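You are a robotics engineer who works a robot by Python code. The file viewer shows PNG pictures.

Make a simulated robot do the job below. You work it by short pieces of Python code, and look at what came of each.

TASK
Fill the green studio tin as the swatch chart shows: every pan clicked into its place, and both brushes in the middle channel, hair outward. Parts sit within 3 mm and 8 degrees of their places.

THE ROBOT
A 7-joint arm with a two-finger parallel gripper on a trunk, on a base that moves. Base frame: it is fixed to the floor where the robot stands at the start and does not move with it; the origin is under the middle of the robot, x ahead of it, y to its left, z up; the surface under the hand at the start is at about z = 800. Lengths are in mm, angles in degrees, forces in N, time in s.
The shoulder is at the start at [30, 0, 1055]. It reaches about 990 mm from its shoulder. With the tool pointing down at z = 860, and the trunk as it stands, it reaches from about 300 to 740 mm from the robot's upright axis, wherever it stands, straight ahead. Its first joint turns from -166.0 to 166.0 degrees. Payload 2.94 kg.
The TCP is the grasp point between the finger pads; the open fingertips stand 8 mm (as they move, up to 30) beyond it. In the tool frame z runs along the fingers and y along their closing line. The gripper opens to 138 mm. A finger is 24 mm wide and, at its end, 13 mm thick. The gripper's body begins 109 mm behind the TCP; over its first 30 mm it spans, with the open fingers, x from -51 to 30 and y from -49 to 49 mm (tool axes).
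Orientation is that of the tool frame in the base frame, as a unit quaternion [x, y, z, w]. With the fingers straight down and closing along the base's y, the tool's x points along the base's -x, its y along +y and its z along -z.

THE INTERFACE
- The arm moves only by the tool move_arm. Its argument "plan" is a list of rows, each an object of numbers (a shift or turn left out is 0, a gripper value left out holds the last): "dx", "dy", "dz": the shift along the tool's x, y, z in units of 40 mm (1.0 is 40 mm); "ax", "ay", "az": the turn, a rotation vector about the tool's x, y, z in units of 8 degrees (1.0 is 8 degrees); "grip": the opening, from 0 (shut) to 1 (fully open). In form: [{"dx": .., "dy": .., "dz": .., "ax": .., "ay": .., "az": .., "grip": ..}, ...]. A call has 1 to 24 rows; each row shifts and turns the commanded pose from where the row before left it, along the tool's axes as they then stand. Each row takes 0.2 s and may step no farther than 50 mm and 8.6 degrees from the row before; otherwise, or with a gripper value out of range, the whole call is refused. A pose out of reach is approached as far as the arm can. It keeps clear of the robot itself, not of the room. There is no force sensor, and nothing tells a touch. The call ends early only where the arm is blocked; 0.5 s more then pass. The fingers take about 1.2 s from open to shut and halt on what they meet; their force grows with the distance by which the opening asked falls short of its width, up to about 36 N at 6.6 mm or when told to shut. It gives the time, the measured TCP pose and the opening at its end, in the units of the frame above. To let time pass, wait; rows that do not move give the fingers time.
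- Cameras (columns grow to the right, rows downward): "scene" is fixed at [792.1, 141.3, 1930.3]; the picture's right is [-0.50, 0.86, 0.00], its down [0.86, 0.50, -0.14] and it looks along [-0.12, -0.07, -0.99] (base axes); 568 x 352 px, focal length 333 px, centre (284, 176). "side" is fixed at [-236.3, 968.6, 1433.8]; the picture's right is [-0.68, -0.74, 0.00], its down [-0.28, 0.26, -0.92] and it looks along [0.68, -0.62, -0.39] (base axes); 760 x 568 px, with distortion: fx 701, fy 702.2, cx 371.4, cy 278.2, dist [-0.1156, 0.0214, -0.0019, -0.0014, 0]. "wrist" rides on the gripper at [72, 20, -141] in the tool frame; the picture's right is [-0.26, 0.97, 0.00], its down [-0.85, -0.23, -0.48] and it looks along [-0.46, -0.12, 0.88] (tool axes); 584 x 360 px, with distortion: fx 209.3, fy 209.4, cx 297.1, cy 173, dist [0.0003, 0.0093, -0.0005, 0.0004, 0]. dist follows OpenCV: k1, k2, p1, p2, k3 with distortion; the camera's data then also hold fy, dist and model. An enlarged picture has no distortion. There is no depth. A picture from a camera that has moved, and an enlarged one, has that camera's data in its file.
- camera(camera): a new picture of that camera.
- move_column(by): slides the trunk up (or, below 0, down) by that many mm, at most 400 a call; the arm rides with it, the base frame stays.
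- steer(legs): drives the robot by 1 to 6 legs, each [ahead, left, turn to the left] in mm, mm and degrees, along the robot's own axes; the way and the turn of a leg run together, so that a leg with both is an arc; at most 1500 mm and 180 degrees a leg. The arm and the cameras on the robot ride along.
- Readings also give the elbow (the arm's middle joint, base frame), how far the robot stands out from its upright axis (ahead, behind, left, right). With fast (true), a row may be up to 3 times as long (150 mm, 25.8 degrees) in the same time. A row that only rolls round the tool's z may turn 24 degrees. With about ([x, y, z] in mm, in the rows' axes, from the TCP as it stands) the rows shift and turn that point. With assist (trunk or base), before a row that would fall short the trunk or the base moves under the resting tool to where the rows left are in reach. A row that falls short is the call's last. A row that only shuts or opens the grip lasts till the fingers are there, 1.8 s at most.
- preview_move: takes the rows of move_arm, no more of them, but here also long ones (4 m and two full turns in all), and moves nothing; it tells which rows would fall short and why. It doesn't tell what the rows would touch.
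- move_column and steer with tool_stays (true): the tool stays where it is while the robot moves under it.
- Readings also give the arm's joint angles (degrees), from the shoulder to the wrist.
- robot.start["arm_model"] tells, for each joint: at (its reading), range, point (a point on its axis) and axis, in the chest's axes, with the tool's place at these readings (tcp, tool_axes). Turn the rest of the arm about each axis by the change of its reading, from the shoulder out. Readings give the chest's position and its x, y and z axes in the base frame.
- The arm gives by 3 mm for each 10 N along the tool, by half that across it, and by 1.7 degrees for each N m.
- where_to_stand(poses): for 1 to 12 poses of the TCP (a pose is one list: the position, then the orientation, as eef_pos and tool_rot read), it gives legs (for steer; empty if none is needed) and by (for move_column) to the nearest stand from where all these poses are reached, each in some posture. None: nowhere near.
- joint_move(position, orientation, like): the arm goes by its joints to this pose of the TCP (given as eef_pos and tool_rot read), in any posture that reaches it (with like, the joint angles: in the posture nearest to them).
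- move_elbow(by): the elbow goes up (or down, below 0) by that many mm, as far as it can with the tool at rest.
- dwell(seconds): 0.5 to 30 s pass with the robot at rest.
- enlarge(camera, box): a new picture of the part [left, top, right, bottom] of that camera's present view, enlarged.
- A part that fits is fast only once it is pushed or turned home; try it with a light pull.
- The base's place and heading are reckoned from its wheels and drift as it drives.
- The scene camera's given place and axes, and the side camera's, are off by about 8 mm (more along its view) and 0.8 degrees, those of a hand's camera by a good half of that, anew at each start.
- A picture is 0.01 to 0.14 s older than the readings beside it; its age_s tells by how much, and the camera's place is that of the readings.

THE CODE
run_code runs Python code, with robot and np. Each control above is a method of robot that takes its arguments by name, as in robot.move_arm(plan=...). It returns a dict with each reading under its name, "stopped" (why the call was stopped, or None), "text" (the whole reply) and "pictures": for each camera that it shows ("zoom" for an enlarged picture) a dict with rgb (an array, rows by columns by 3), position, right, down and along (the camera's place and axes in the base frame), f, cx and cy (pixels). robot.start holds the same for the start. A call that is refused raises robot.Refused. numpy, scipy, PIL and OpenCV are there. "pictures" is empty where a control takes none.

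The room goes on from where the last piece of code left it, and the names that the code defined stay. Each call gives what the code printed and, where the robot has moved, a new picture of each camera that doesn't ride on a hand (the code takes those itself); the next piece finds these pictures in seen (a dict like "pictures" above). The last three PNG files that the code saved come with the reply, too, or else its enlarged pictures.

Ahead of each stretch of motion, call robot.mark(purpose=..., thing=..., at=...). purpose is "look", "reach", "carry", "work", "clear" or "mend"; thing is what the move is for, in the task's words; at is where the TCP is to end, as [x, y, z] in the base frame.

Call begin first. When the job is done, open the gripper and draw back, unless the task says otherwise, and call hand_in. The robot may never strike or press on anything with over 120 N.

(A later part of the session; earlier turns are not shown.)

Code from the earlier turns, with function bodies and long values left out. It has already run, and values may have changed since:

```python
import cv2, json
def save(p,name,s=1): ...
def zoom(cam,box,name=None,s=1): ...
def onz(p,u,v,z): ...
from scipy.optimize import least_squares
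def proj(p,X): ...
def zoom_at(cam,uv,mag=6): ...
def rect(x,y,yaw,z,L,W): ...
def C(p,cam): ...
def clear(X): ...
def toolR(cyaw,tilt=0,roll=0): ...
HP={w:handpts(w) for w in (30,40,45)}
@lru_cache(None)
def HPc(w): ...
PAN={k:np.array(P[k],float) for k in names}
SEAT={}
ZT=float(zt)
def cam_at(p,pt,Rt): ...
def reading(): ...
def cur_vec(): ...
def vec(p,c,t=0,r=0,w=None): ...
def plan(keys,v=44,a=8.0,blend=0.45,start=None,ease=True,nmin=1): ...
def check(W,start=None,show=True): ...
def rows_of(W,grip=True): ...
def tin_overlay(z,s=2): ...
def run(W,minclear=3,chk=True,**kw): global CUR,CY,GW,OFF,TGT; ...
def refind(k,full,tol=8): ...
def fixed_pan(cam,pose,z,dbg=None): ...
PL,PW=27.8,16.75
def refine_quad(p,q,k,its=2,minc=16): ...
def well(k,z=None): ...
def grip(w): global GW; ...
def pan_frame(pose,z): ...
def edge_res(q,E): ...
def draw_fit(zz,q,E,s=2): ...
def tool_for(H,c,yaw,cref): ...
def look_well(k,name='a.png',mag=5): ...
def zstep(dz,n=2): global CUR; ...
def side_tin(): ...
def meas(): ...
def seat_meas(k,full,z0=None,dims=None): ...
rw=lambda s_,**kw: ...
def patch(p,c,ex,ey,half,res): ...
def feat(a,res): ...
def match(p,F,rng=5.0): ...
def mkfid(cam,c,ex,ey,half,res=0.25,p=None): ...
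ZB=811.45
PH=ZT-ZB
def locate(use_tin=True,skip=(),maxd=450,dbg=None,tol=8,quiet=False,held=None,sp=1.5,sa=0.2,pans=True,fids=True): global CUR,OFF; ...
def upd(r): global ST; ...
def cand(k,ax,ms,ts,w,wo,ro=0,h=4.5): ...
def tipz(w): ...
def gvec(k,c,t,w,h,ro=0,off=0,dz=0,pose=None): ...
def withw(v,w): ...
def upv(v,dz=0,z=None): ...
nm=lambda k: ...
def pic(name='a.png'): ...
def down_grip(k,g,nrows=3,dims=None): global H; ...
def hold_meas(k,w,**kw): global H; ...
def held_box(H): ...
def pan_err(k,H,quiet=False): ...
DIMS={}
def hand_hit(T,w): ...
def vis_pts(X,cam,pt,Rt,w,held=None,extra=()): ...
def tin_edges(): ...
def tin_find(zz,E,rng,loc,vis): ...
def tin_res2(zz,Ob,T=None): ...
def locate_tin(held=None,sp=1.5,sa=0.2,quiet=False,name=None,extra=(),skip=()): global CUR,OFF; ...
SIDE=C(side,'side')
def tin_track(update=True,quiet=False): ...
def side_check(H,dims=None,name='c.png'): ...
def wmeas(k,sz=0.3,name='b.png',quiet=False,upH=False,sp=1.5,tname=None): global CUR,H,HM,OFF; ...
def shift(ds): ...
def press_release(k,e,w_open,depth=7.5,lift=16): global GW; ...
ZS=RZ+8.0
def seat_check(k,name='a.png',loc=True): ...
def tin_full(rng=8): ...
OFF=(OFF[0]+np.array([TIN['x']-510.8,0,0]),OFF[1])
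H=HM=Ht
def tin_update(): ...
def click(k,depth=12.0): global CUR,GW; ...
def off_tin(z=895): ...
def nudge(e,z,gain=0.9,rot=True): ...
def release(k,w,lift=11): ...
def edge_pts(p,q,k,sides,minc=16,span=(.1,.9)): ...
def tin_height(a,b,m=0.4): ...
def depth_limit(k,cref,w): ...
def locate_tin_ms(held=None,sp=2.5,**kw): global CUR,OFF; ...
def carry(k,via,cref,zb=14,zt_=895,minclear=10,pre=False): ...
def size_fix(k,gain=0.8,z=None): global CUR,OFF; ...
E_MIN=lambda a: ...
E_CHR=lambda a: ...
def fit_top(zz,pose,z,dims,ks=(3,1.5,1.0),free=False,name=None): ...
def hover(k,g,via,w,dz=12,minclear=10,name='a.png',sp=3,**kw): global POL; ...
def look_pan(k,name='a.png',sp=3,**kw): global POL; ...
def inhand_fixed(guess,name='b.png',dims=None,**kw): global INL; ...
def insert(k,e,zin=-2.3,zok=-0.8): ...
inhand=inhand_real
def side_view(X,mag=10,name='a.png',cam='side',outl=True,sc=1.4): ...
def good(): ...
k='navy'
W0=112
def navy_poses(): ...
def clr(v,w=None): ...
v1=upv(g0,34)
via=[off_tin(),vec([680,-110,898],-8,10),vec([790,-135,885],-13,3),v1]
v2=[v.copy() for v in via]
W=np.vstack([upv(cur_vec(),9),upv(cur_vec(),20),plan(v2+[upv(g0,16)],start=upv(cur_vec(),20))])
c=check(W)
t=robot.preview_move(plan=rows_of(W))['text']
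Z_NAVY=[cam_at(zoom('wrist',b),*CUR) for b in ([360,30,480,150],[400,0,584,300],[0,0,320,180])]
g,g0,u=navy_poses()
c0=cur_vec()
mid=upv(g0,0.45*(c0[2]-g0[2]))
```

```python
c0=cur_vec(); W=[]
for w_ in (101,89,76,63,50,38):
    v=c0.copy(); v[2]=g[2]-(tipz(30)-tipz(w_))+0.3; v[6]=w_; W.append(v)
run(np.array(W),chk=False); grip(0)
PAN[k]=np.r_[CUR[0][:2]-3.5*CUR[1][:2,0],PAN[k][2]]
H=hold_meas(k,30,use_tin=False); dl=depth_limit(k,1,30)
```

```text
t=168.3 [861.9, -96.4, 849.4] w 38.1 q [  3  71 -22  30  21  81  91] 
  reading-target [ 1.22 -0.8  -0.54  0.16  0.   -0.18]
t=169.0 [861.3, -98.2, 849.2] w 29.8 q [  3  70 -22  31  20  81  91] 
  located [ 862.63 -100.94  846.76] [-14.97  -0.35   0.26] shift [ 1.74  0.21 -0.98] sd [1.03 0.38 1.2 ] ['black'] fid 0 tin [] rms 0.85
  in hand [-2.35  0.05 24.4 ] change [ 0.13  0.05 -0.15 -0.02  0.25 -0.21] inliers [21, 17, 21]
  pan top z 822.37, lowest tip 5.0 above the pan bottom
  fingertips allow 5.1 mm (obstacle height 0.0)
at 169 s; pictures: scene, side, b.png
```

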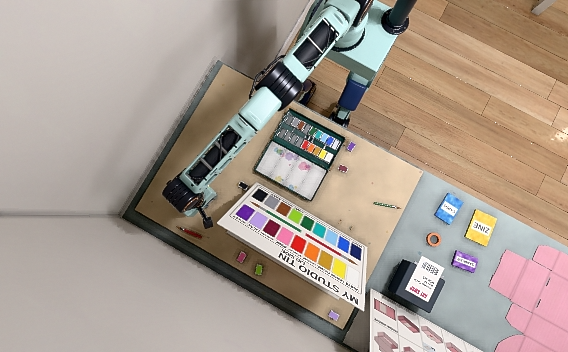

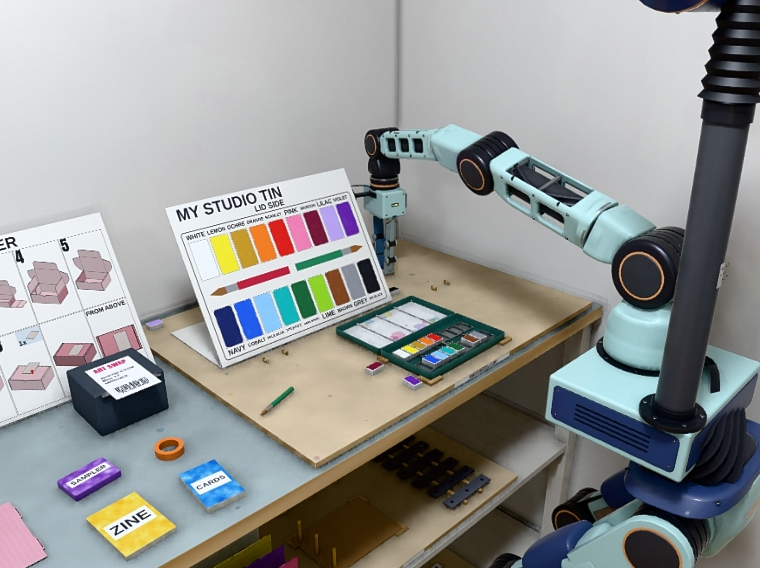

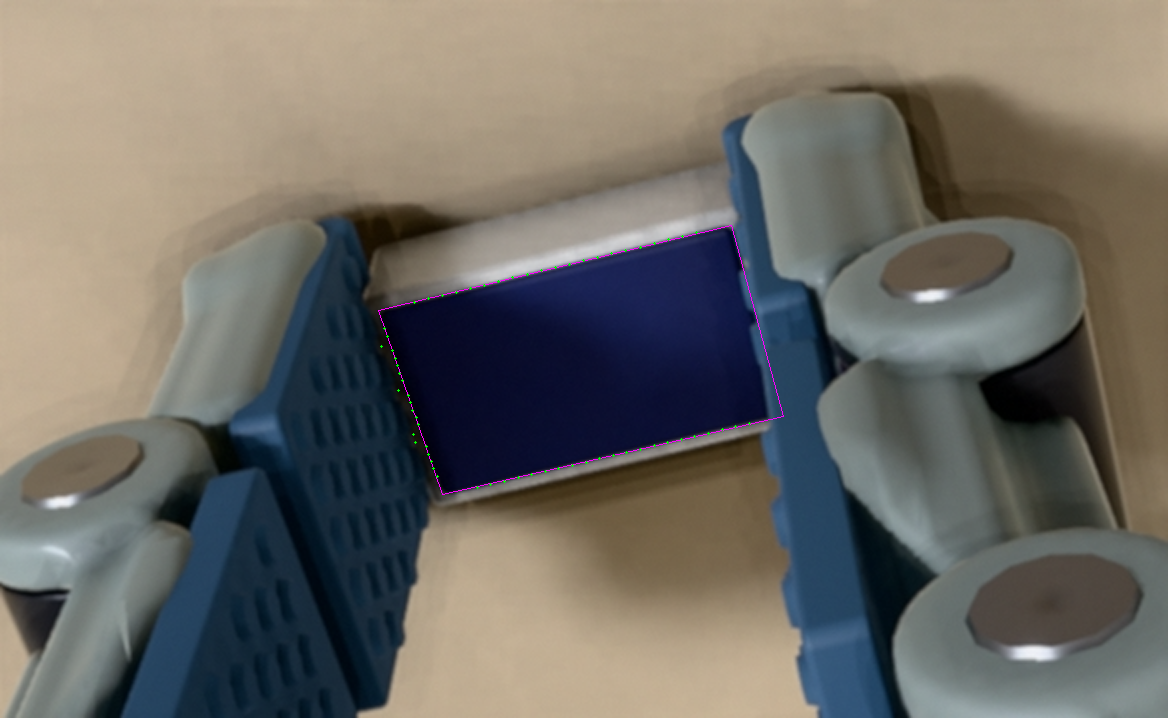

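```python
v1=upv(cur_vec(),26); v1[:3]+=[-12,-16,0]
e=carry(k,[v1,vec([780,-135,885],-13,0),vec([650,-75,895],-8,0)],1,zt_=893)
```

```text
check rows 14 {'chart': 22.7} low 828.3 ik 0.0 d 369..701 q [-43.  14. -16. 129.   6.  38. 111.]
t=172.3 [484.1, 176.2, 870.6] w 29.8 q [-44  14 -16 128   6  38 112] 
  reading-target [-0.39  4.46  1.15 -0.03 -0.    0.04]
  starts [(65, [0.0, 0.0, 0.0]), (63, [-0.0, 0.1, 0.2]), (49, [0.9, 0.3, 5.1]), (35, [2.2, -4.2, -5.8])]
  vs dead reckoning [-2.82  3.46  0.56]
  tin moved [-0.01 -0.17  0.01] 211
  in hand [-2.32  0.06 24.31] change [ 0.02  0.01 -0.09 -0.1   0.07 -0.01] inliers [21, 16, 21]
  located [483.63 175.35 868.76] [ 1.46 -0.33  0.33] shift [ 0.03 -0.02  0.14] sd [0.22 0.34 0.6 ] seated 0 edges x/y 54 21 mad 0.03
  >> navy bottom rel. well [-3.04  3.54 14.79  0.2   0.38  0.12]
Traceback (most recent call last):
  File "code109", line 2, in <module>
    e=carry(k,[v1,vec([780,-135,885],-13,0),vec([650,-75,895],-8,0)],1,zt_=893)
  File "code79", line 17, in carry
    run(W,minclear=minclear); locate_tin_ms(held_box(H)); e=wmeas(k,upH=True,sp=1.5); assert TINQ>110,TINQ
                                                                                             ^^^^^^^^
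AssertionError: 72
at 172 s; pictures: scene, side, b.png
```

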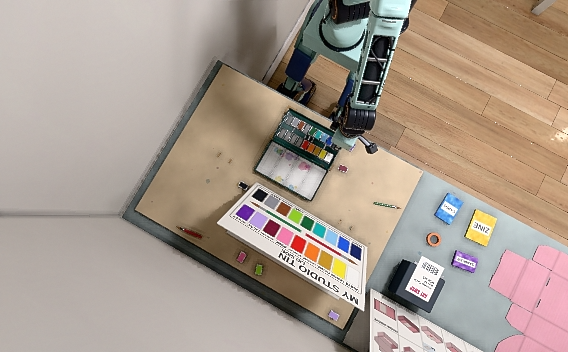

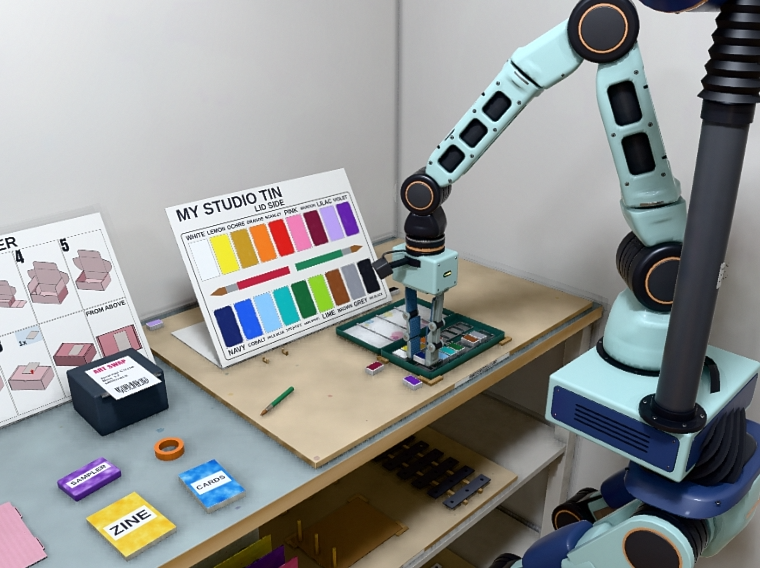

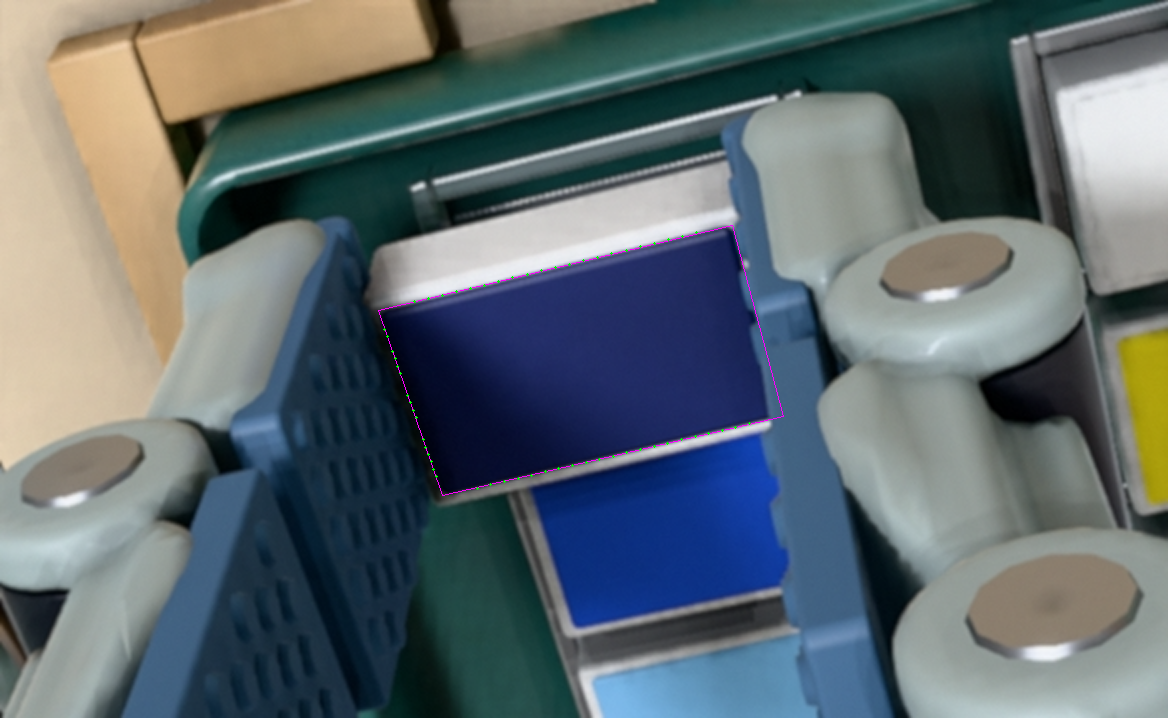

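```python
def wrist_overlay(box,name='a.png',extra=()):
    zz=cam_at(zoom('wrist',box),*CUR); im=tin_overlay(zz)
    for M in [rect(*p_,z_,PL,PW) for p_,z_ in list(SEAT.values())+[(v,ZT) for v in PAN.values()]]+list(extra):
        if ((M-zz['position'])@zz['along']).min()<20: continue
        q=(proj(zz,M)+.5)*2-.5
        if np.abs(q).max()<3000: cv2.polylines(im,[np.round(q*16).astype(np.int32)],True,(255,0,255),1,cv2.LINE_AA,4)
    save(im,name)
wrist_overlay([220,100,460,260])
sv=(OFF,CUR); locate(use_tin=False,held=held_box(HM),sp=3); print(pan_err(k,HM)); OFF,CUR=sv
side_view(well(k,ZS+10),name='c.png');
```

```text
located [483.5  176.27 870.34] [ 1.46 -0.45  0.19] shift [-0.12  0.92  1.58] sd [0.22 0.21 0.61] ['maroon', 'violet'] fid 2 tin [] rms 0.51
  >> navy bottom rel. well [-3.07  4.39 16.37  0.2   0.24  0.23]
[-3.07  4.39 16.37  0.2   0.24  0.23]
at 172 s; pictures: a.png, c.png
```

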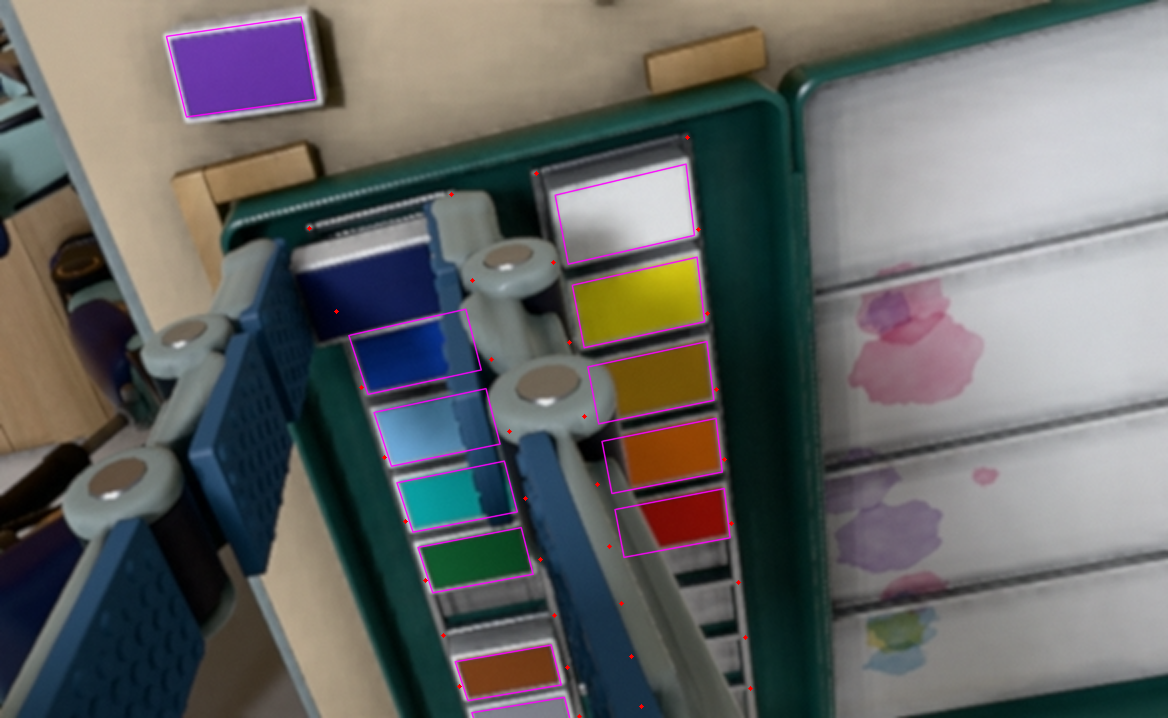

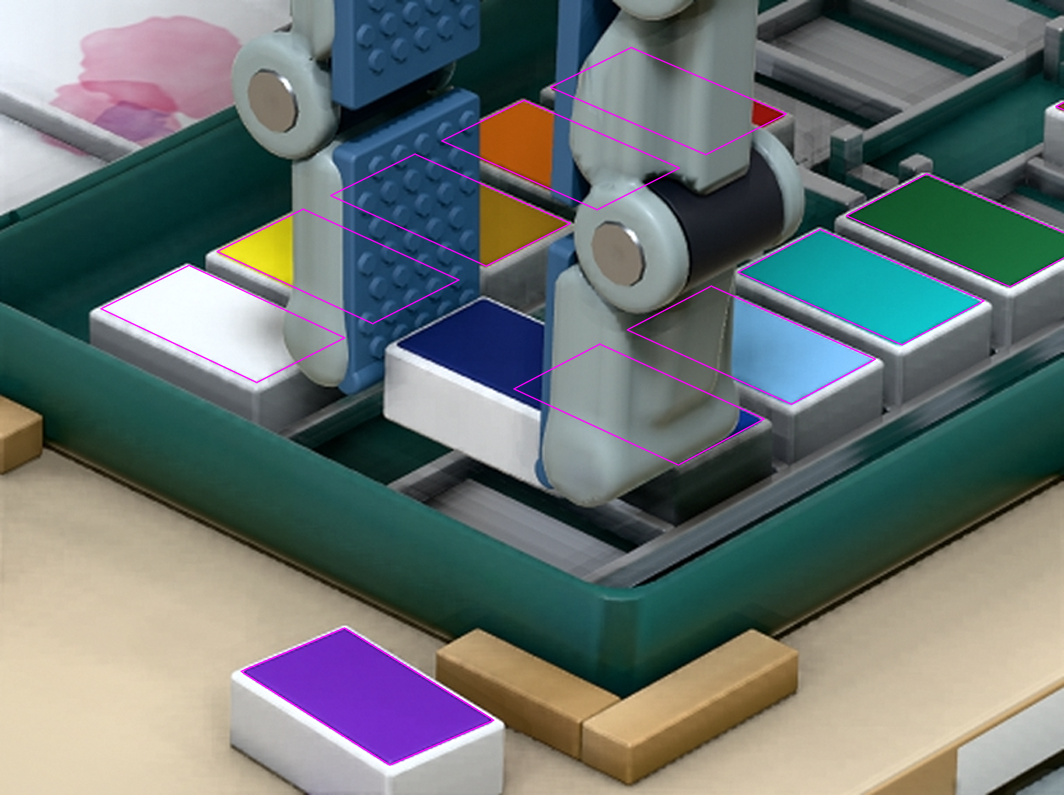

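```python
def side_fuse(Hh,vray,dims=None,sray=0.7,name='c.png'):
    loc=rect(0,0,0,0,*(dims or (PL,PW))); M=(loc@Hh[1].T+Hh[0])@CUR[1].T+CUR[0]; z=C(zoom_at('side',proj(SIDE,M.mean(0))[0],8),'side')
    sc=z['f']/((M[0]-z['position'])@z['along']); v=M.mean(0)-z['position']; v/=np.linalg.norm(v)
    longs=[i for i in range(4) if np.linalg.norm(M[i]-M[(i+1)%4])>22]; t=0.
    for kk in (1.6,0.9):
        Mx=M+t*vray; q=proj(z,Mx); E=edge_pts(z,q,kk*sc,longs)
        if not E: return None
        Xk=np.array([Mx[i]+((uv-q[i])@(q[(i+1)%4]-q[i])/np.sum((q[(i+1)%4]-q[i])**2))*(Mx[(i+1)%4]-Mx[i]) for i,uv in E])+[0,0,.5]
        ok=~hand_hit((Xk[:,None]-np.arange(0.5,200,0.7)[None,:,None]*v-CUR[0])@CUR[1],ST['opening']-1.5).any(1); E=[e for e,o in zip(E,ok) if o]
        if len(E)<6: return None
        t=least_squares(lambda x:np.r_[edge_res(proj(z,M+x[0]*vray),E)/sc/0.15,x/4],[t],loss='cauchy').x[0]
    r=edge_res(proj(z,M+t*vray),E)/sc
    if name: save(draw_fit(z,proj(z,M+t*vray),E,1.5),name)
    sens=np.abs(edge_res(proj(z,M+(t+1)*vray),E)/sc-r).mean(); n=int((np.abs(r)<.25).sum())
    print('  side: along wrist ray %.2f sens %.2f inl %d/%d'%(t,sens,n,len(E)),np.bincount([i for i,_ in E],minlength=4))
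    if n<6 or abs(t)>3: return None
    return t*sray**2/(sray**2+(0.3/max(sens,.05))**2)
def wmeas(k,sz=0.3,name='b.png',quiet=False,upH=False,sp=1.5,tname=None):
    global H,CUR,OFF,HM
    tin_update()
    HM=inhand(H,sz=sz,quiet=quiet,name=name,dims=DIMS.get(k))
    if upH: H=HM
    full=locate_tin(held=held_box(HM),quiet=quiet,sp=sp,name=tname); e=pan_err(k,HM,True)
    v=CUR[0]+CUR[1]@HM[0]-full['position']; v/=np.linalg.norm(v)
    t=side_fuse(HM,v,DIMS.get(k),sray=0.7 if TINQ<150 else 0.45)
    if t is not None: e[:3]+=t*v
    print('  >>',k,'bottom rel. well',e); return e
e=wmeas(k,quiet=True)
```

```text
tin moved [ 0.02  0.16 -0.02] 242
  tin moved [-0.02 -0.15  0.02] 208
  side: along wrist ray 0.25 sens 0.48 inl 21/21 [17  0  4  0]
  >> navy bottom rel. well [-3.03  3.51 14.75  0.19  0.42  0.17]
at 172 s; pictures: b.png, c.png
```

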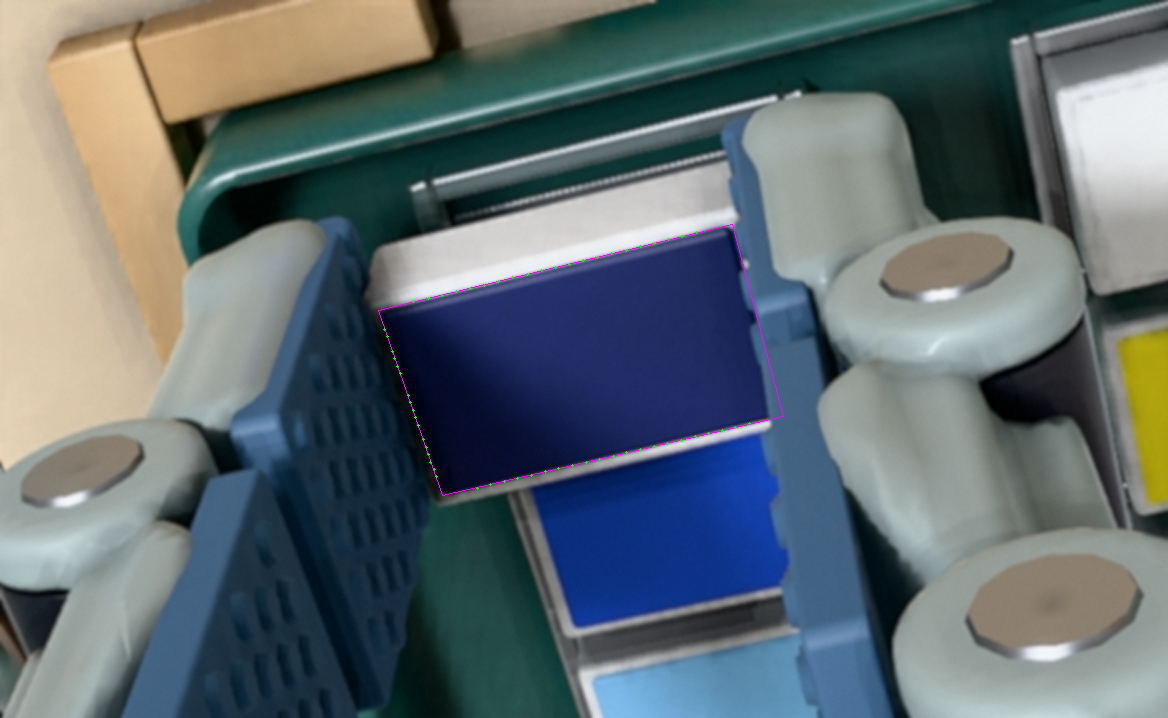

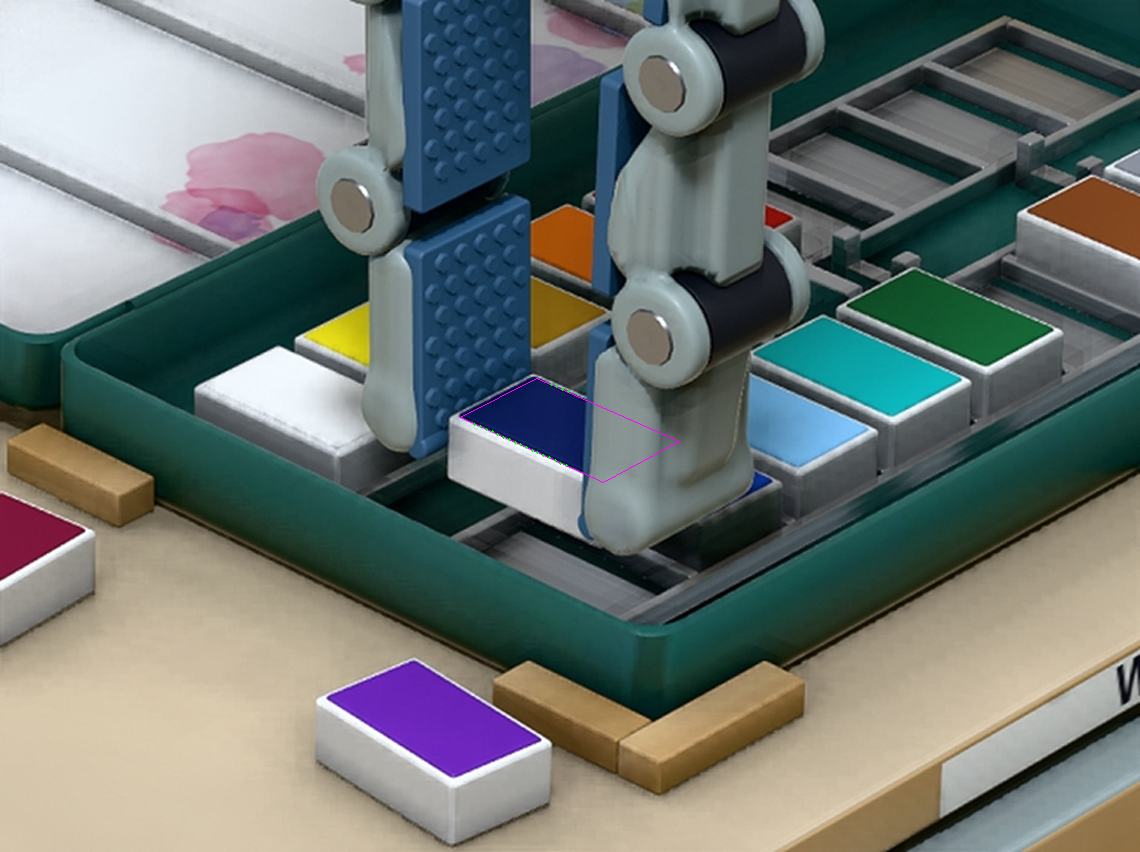

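```python
e=insert(k,e,zin=-2.3); print(e)
if e[2]<-0.8 and np.abs(e[:2]).max()<0.7:
    release(k,35,lift=11); click(k)
```

```text
t=173.3 [486.6, 169.8, 856.1] w 29.8 q [-42  16 -15 129   7  36 110] 
  reading-target [ 1.6  -1.02  0.12  0.05  0.15 -0.05]
  side: along wrist ray 4.09 sens 0.47 inl 17/18 [16  0  2  0]
  >> navy bottom rel. well [-0.02 -0.93  3.89  0.22  0.33  0.15]
t=174.1 [487.5, 170.6, 856.6] w 29.8 q [-42  16 -15 129   7  36 111] 
  reading-target [-0.57  0.31  1.04 -0.03 -0.17  0.13]
  side: along wrist ray 2.84 sens 0.47 inl 19/19 [16  0  3  0]
  >> navy bottom rel. well [-0.64 -0.99  1.04  0.2   0.35  0.14]
t=174.8 [488.1, 171.2, 854.7] w 29.8 q [-42  16 -15 129   7  36 110] 
  reading-target [-0.39 -0.77 -1.13 -0.1   0.02 -0.02]
  tin moved [ 0.    0.19 -0.  ] 235
  tin moved [-0.01 -0.19  0.01] 205
  side: along wrist ray 4.49 sens 0.47 inl 19/19 [16  0  3  0]
  >> navy bottom rel. well [0.71 0.64 1.36 0.22 0.29 0.06]
t=175.6 [488.3, 171.0, 851.7] w 29.8 q [-42  16 -15 129   7  35 110] 
  reading-target [ 0.99 -0.01  1.48  0.09  0.25 -0.19]
  tin moved [ 0.3  -0.2  -0.04] 227
  tin moved [-0.01 -0.15  0.02] 198
  side: along wrist ray 2.14 sens 0.47 inl 19/19 [16  0  3  0]
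  >> navy bottom rel. well [-0.44 -0.29 -2.58  0.15  0.28  0.02]
[-0.44 -0.29 -2.58  0.15  0.28  0.02]
t=176.2 [487.4, 172.6, 852.5] w 34.8 q [-42  17 -15 129   7  36 110] 
t=177.6 [486.7, 170.4, 861.1] w 34.8 q [-42  15 -16 128   6  37 111] 
  tin moved [-0.77  0.34  0.22] 231
  located [487.39 171.65 861.07] [ 1.26 -0.6   0.67] shift [-0.14  0.11  0.06] sd [0.22 0.52 0.92] seated 0 edges x/y 58 18 mad 0.20
  SEAT navy [('wrist', array([-0.33, -0.24,  0.14])), ('side', array([-0.67,  0.18,  0.11]))]
t=179.0 [484.7, 169.1, 855.3] w 0.2 q [-42  16 -15 129   7  36 111] 
  pressed; reading above contact by 0.6
at 179 s; pictures: scene, side, b.png, c.png, a.png
```

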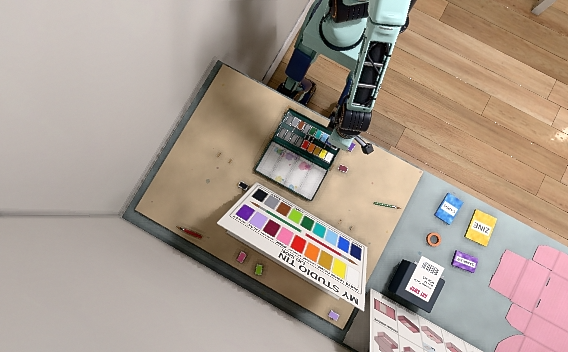

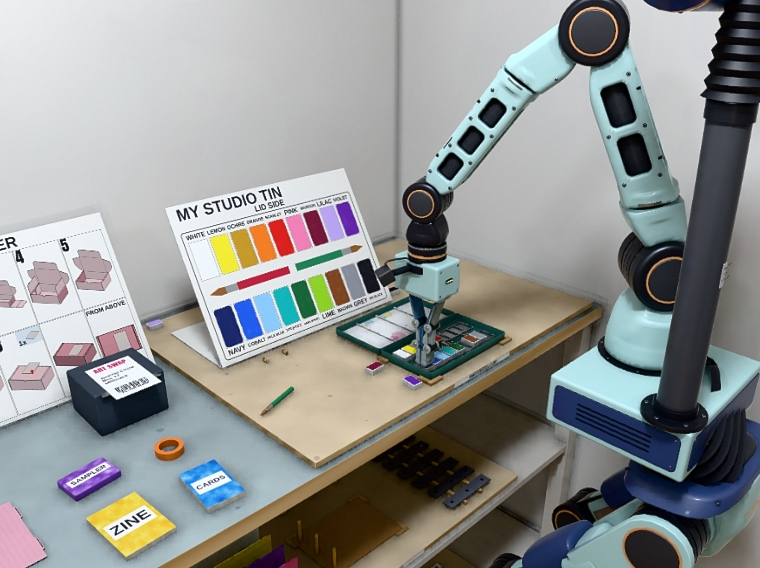

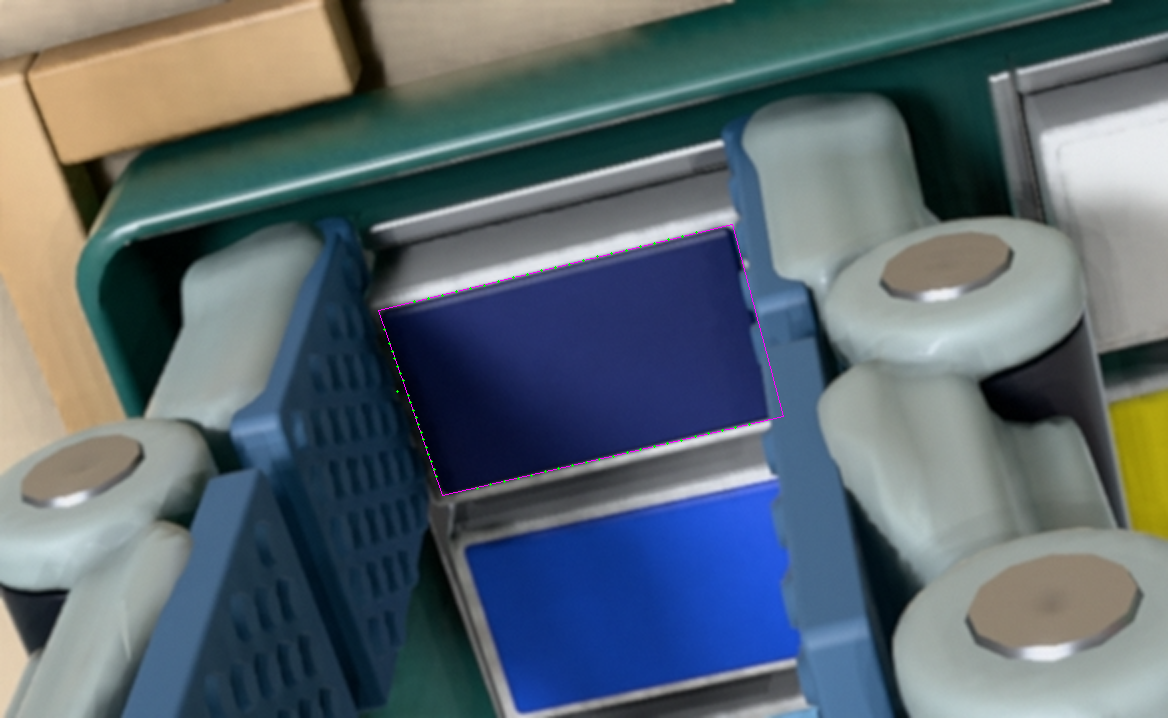

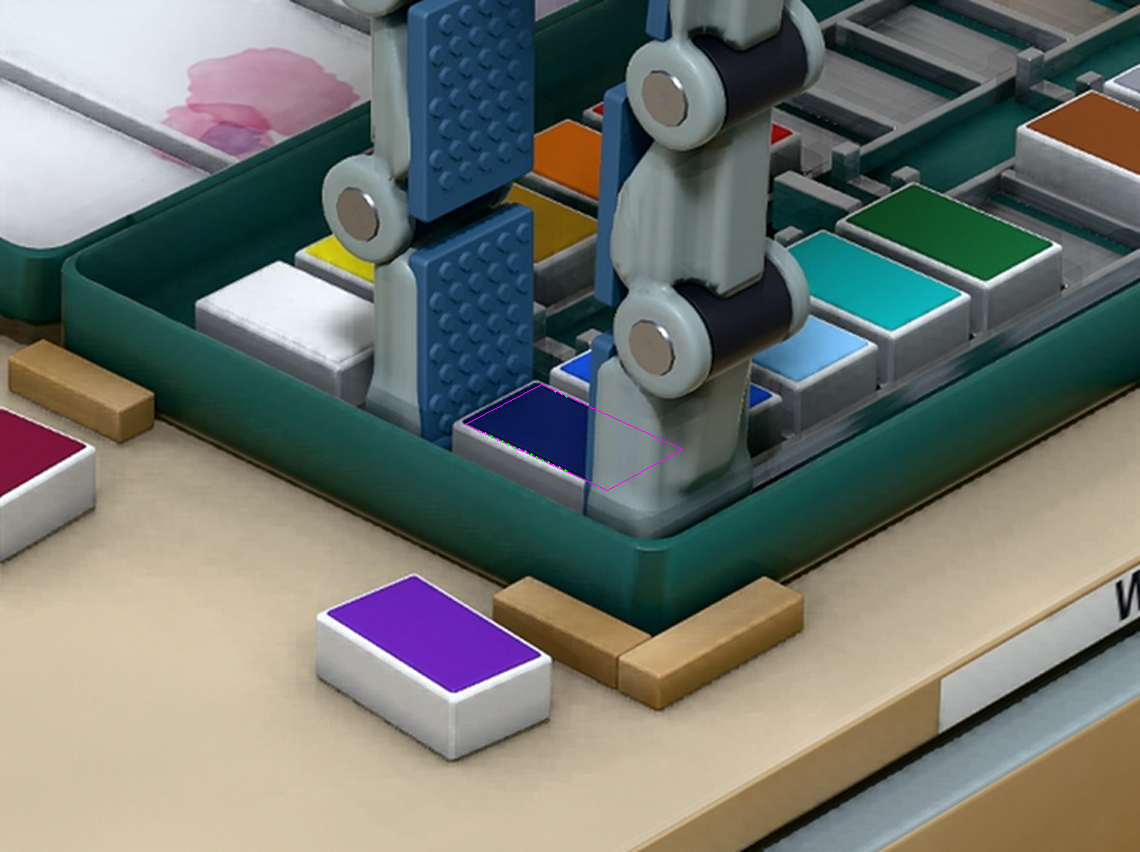

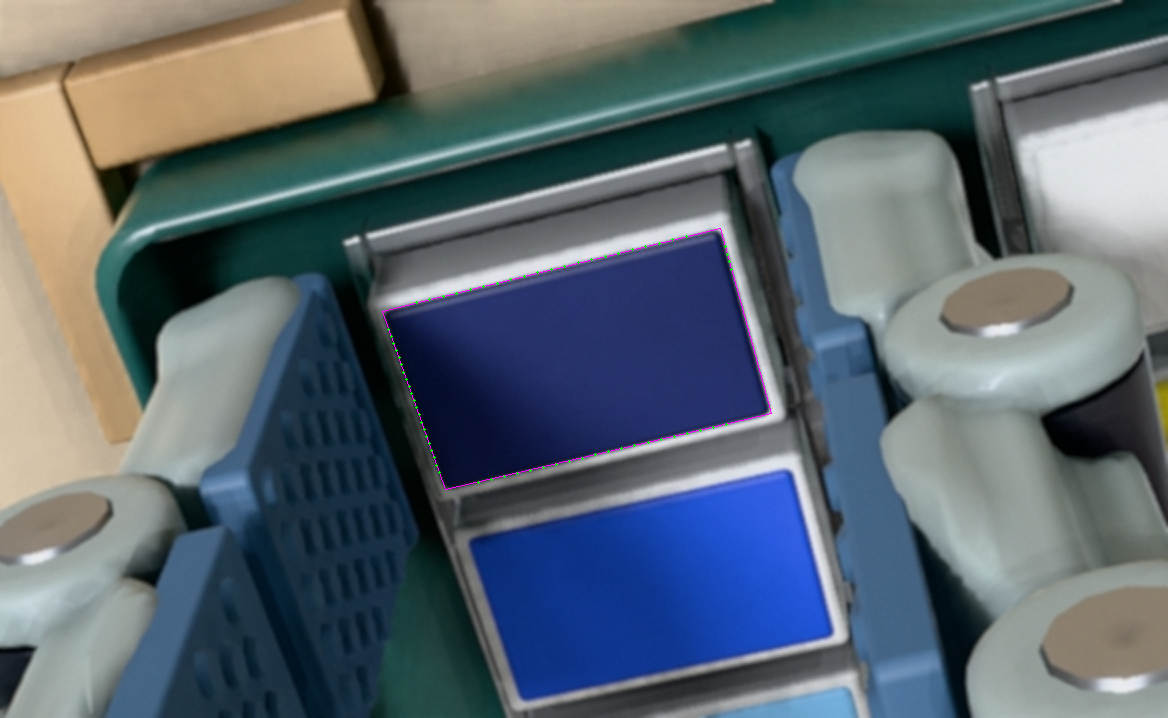

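```python
for uv in ((433,290),(447,286)): print(onz(SIDE,*uv,ZB))
k='black'; print(PAN[k])
for c_ in (0.2,):
  for t in (0,10,15,20,25):
    for off in (0,-4):
        g=gvec(k,c_,t,19,3.5,off=off); print(c_,t,off,g[:3],clr(g,32),clr(upv(g,14),32),clr(upv(g,40),32))
# end grip directly?
for c_ in (90.2,-89.8):
  for t in (0,20,-20):
    g=gvec(k,c_,t,30,4.5); print(c_,t,clr(g,38))
```

```text
[ 714.66 -108.14  811.45]
[ 707.8  -147.74  811.45]
[763.81 -27.86 -89.79]
0.2 0 0 [763.81 -27.86 844.4 ] {'chart': 0.7, 'cbase': 18.8, 'wedge': 13.5} {'chart': 5.8, 'cbase': 23.0, 'wedge': 13.5} {'chart': 17.1, 'cbase': 43.5, 'wedge': 17.5}
0.2 0 -4 [763.82 -31.86 844.4 ] {'chart': 4.7, 'cbase': 22.8, 'wedge': 16.9} {'chart': 7.4, 'cbase': 26.4, 'wedge': 16.9} {'chart': 19.4, 'cbase': 45.4, 'wedge': 20.2}
0.2 10 0 [763.82 -30.83 846.03] {'chart': 16.9, 'cbase': 17.0, 'wedge': 40.9} {'chart': 16.9, 'cbase': 24.2, 'wedge': 40.5} {'chart': 18.2, 'cbase': 46.6, 'wedge': 49.4}
0.2 10 -4 [763.83 -34.83 846.03] {'chart': 20.4, 'cbase': 21.0, 'wedge': 44.8} {'chart': 20.9, 'cbase': 27.1, 'wedge': 44.4} {'chart': 21.9, 'cbase': 48.1, 'wedge': 52.6}
0.2 15 0 [763.82 -31.73 846.5 ] {'chart': 15.5, 'cbase': 16.2, 'wedge': 55.1} {'chart': 15.4, 'cbase': 24.8, 'wedge': 55.7} {'chart': 17.3, 'cbase': 48.0, 'wedge': 65.1}
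0.2 15 -4 [763.83 -35.73 846.5 ] {'chart': 19.5, 'cbase': 20.0, 'wedge': 59.0} {'chart': 19.4, 'cbase': 27.4, 'wedge': 59.6} {'chart': 21.0, 'cbase': 49.4, 'wedge': 68.5}
0.2 20 0 [763.82 -32.16 846.72] {'chart': 13.7, 'cbase': 15.5, 'wedge': 69.6} {'chart': 13.6, 'cbase': 25.4} {'chart': 16.3, 'cbase': 49.3}
0.2 20 -4 [763.83 -36.16 846.72] {'chart': 17.7, 'cbase': 19.0} {'chart': 17.6, 'cbase': 27.7} {'chart': 19.8, 'cbase': 50.7}
0.2 25 0 [763.82 -33.28 846.71] {'chart': 12.8, 'cbase': 15.8} {'chart': 12.7, 'cbase': 26.7} {'chart': 16.2, 'cbase': 50.2}
0.2 25 -4 [763.84 -37.28 846.71] {'chart': 16.8, 'cbase': 19.1} {'chart': 16.7, 'cbase': 28.8} {'chart': 19.5, 'cbase': 51.9}
90.2 0 {'chart': -2.0, 'cbase': 0.8, 'wedge': 69.8}
90.2 20 {'chart': -2.0, 'cbase': 0.8, 'wedge': 64.5}
90.2 -20 {'chart': -1.9, 'cbase': 0.8}
-89.8 0 {'chart': -2.0, 'cbase': 0.8, 'wedge': 69.8}
-89.8 20 {'chart': -1.9, 'cbase': 0.8}
-89.8 -20 {'chart': -2.0, 'cbase': 0.8, 'wedge': 64.5}
at 179 s; pictures: none, as the robot has not moved
```

```python
g=gvec(k,PAN[k][2]+90,12,19,3.8,off=-5); print(g,clr(g,34))
v1=upv(g,40); v1[:3]+=[-8,-10,0]
via=[off_tin(),vec([640,-5,897],0.5,8),v1]
hover(k,g,via,34,dz=13,minclear=15); print(PAN[k])
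```

```text
[763.84 -36.14 846.55   0.21  12.     0.      nan] {'chart': 21.2, 'cbase': 21.5, 'wedge': 51.3}
check rows 13 {'chart': 21.1, 'cbase': 27.4, 'wedge': 51.2} low 819.6 ik 0.0 d 371..611 q [ -0.  49. -16.  73.  27.  64.  66.]
t=182.1 [762.7, -34.0, 863.6] w 34.3 q [ -1  47 -16  76  27  63  66] 
  reading-target [-3.62  0.77  2.64  0.12 -0.19 -0.32]
  located [763.61 -36.02 859.81] [ 0.48 12.03 -0.36] shift [-0.22  0.12  0.27] sd [0.26 0.18 1.11] ['black'] fid 1 tin [] rms 0.50
black seen [763.69 -27.87  89.94  27.53  16.63] diff [-0.11 -0.01 -0.27]
[763.69 -27.87 -90.06]
at 182 s; pictures: scene, side, a.png
```

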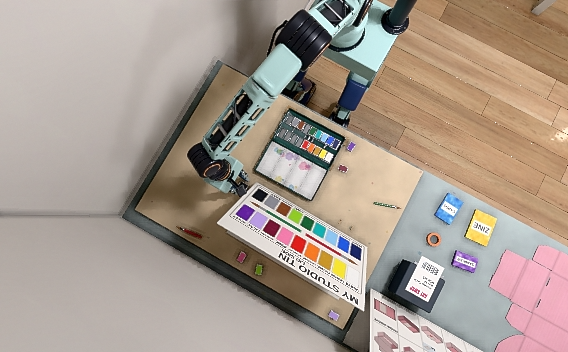

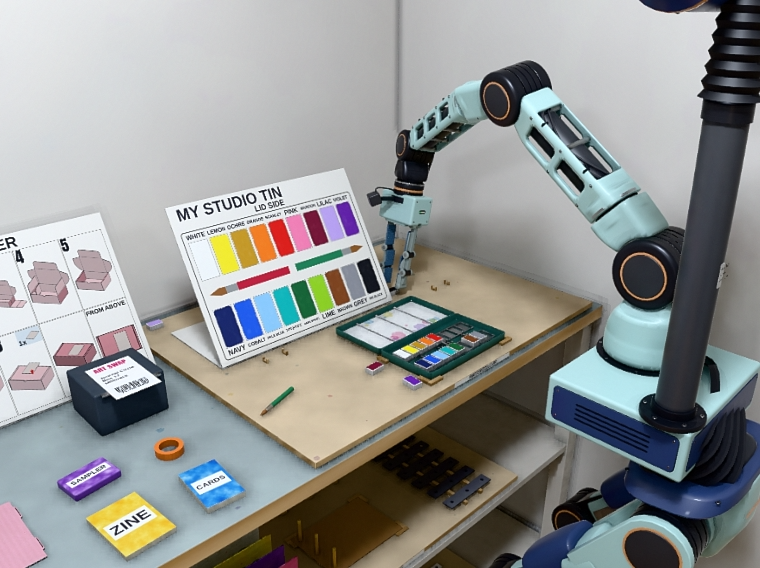

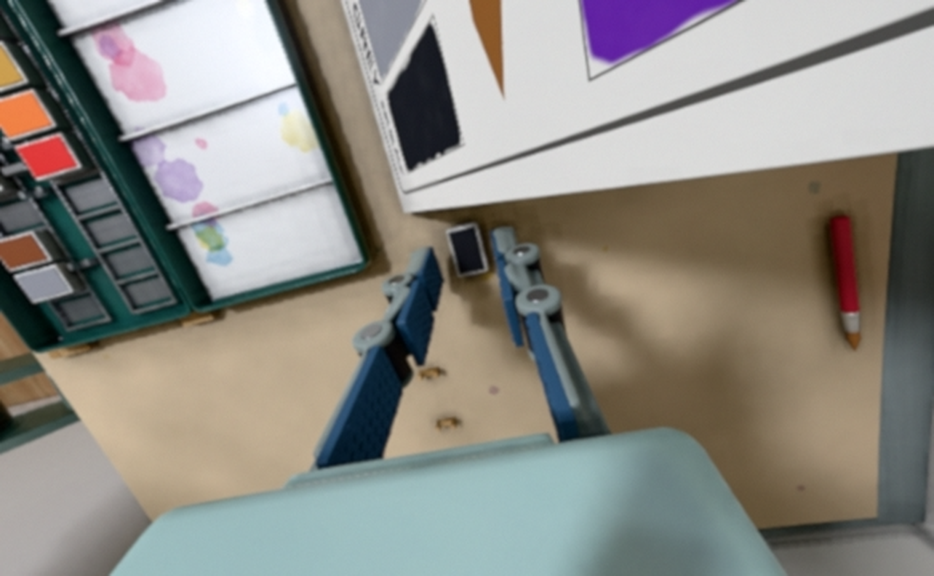

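```python
full=locate(use_tin=True,sp=2.5); PAN[k]=refind(k,full)
g=gvec(k,PAN[k][2]+90,12,19,3.8,off=-5); down_grip(k,g); H=hold_meas(k,19,use_tin=True)
```

```text
located [763.79 -36.02 860.96] [ 0.81 12.23 -0.56] shift [0.18 0.   1.15] sd [0.18 0.15 0.54] ['black', 'scarlet', 'grey'] fid 1 tin [10] rms 0.77
black seen [763.79 -27.99 -89.77  27.71  16.73] diff [ 0.09 -0.13  0.28]
t=183.0 [764.2, -35.9, 845.9] w 34.3 q [ -1  48 -16  76  27  62  65] 
  reading-target [ 2.06 -2.37 -1.71 -0.02 -0.14 -0.03]
t=183.8 [764.2, -35.9, 846.0] w 19.4 q [ -1  48 -16  76  27  62  65] 
  located [765.61 -37.95 845.71] [ 0.9  12.12 -0.67] shift [ 1.78 -1.7  -1.03] sd [0.32 0.24 0.82] [] fid 1 tin [9] rms 0.17
  in hand [ 5.16  0.06 25.08] change [ 0.34  0.06  0.03  0.43 -0.   -0.03] inliers [21, 12, 20]
  pan top z 822.28, lowest tip 2.8 above the pan bottom
at 184 s; pictures: scene, side, b.png
```

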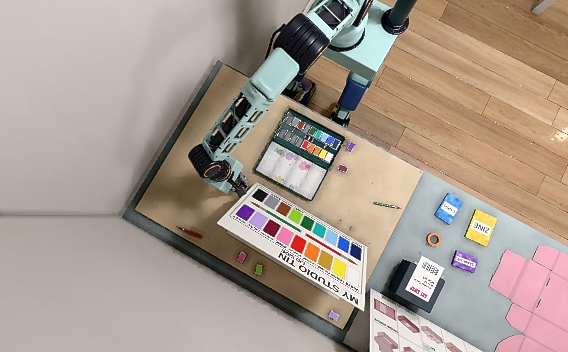

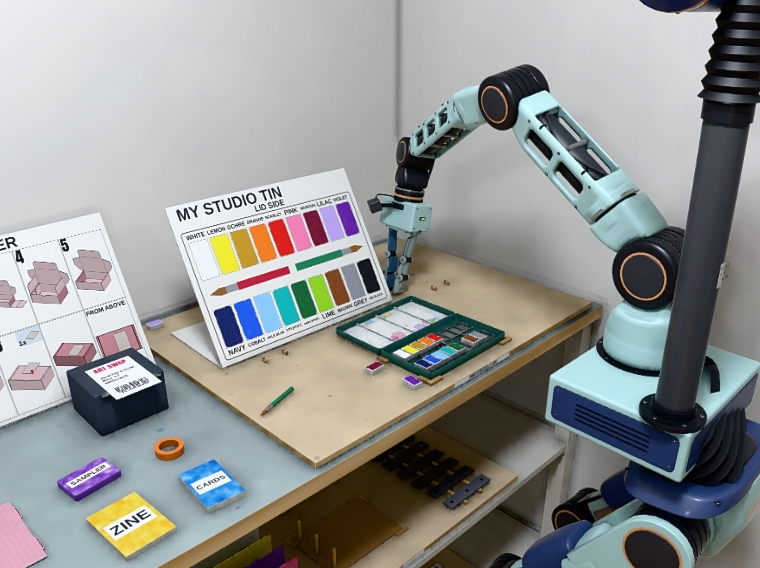

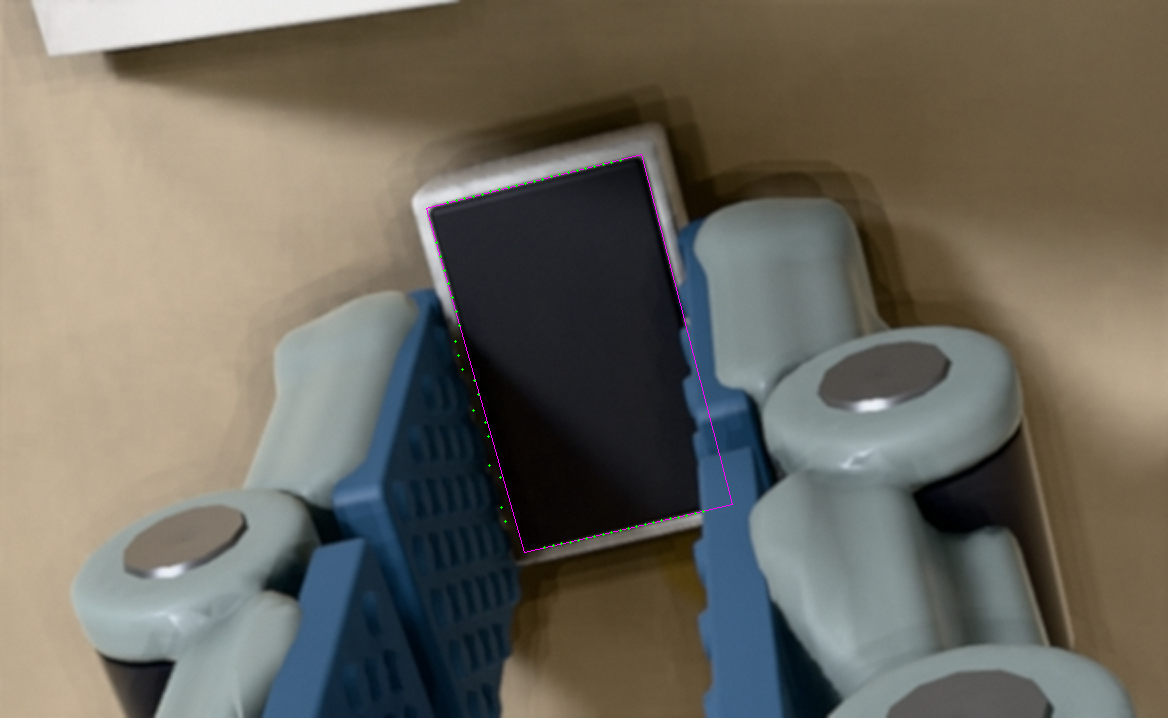

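```python
def set_down(k,xy,yaw,cref,via,dz=8,minclear=10,go=True):
    tg=tool_for(H,np.r_[xy,ZT],yaw,cref); robot.mark(purpose='carry',thing=nm(k)+' (to regrip it by its ends)',at=list(tg[:3]))
    run(plan(list(via)+[upv(tg,26),upv(tg,dz)]),minclear=minclear)
    locate(use_tin=True,held=held_box(H),sp=2.5)
    P=rect(0,0,0,0,30,19)@H[1].T+H[0]-PH*H[1][:,2]; zb=(P@CUR[1].T+CUR[0])[:,2]-ZB; print('  pan bottom corners above the board',zb)
    if not go: return
    d=-(zb.min()-0.2); c0=cur_vec(); run(np.array([upv(c0,d*.55),upv(c0,d*.9),upv(c0,d)]),chk=False)
    locate(use_tin=True,held=held_box(H),sp=1.5); print('  pan bottom corners above the board',(P@CUR[1].T+CUR[0])[:,2]-ZB)
v1=upv(cur_vec(),24); v1[:3]+=[-8,-14,0]
set_down(k,[622,-92],145,55,[v1,vec([690,-75,880],28,12)])
```

```text
check rows 9 {'chart': 29.6, 'cbase': 32.6, 'wedge': 58.8} low 824.4 ik 0.0 d 527..601 q [ 8. 36. -9. 96. 11. 60. 13.]
t=186.1 [630.5, -96.6, 853.9] w 19.4 q [  7  36 -10  96  12  61  12] 
  reading-target [-0.48  1.49 -1.48  0.1   0.59 -0.53]
  located [629.78 -98.15 852.42] [54.6  12.28 -0.33] shift [-0.58 -0.1  -1.23] sd [0.39 0.5  0.23] [] fid 4 tin [] rms 0.62
  pan bottom corners above the board [6.77 6.85 6.82 6.74]
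t=186.8 [628.5, -95.8, 849.2] w 19.4 q [  7  37 -10  96  12  60  12] 
  reading-target [-0.82 -1.7   0.3  -0.28 -0.06  0.03]
  located [628.69 -97.74 846.53] [54.55 12.31 -0.45] shift [-1.1   0.41  0.65] sd [0.46 0.47 0.23] [] fid 3 tin [] rms 0.41
  pan bottom corners above the board [0.9  1.   0.93 0.83]
at 187 s; pictures: scene, side, 1923_zoom.png, 1924_zoom.png, 1925_zoom.png
```

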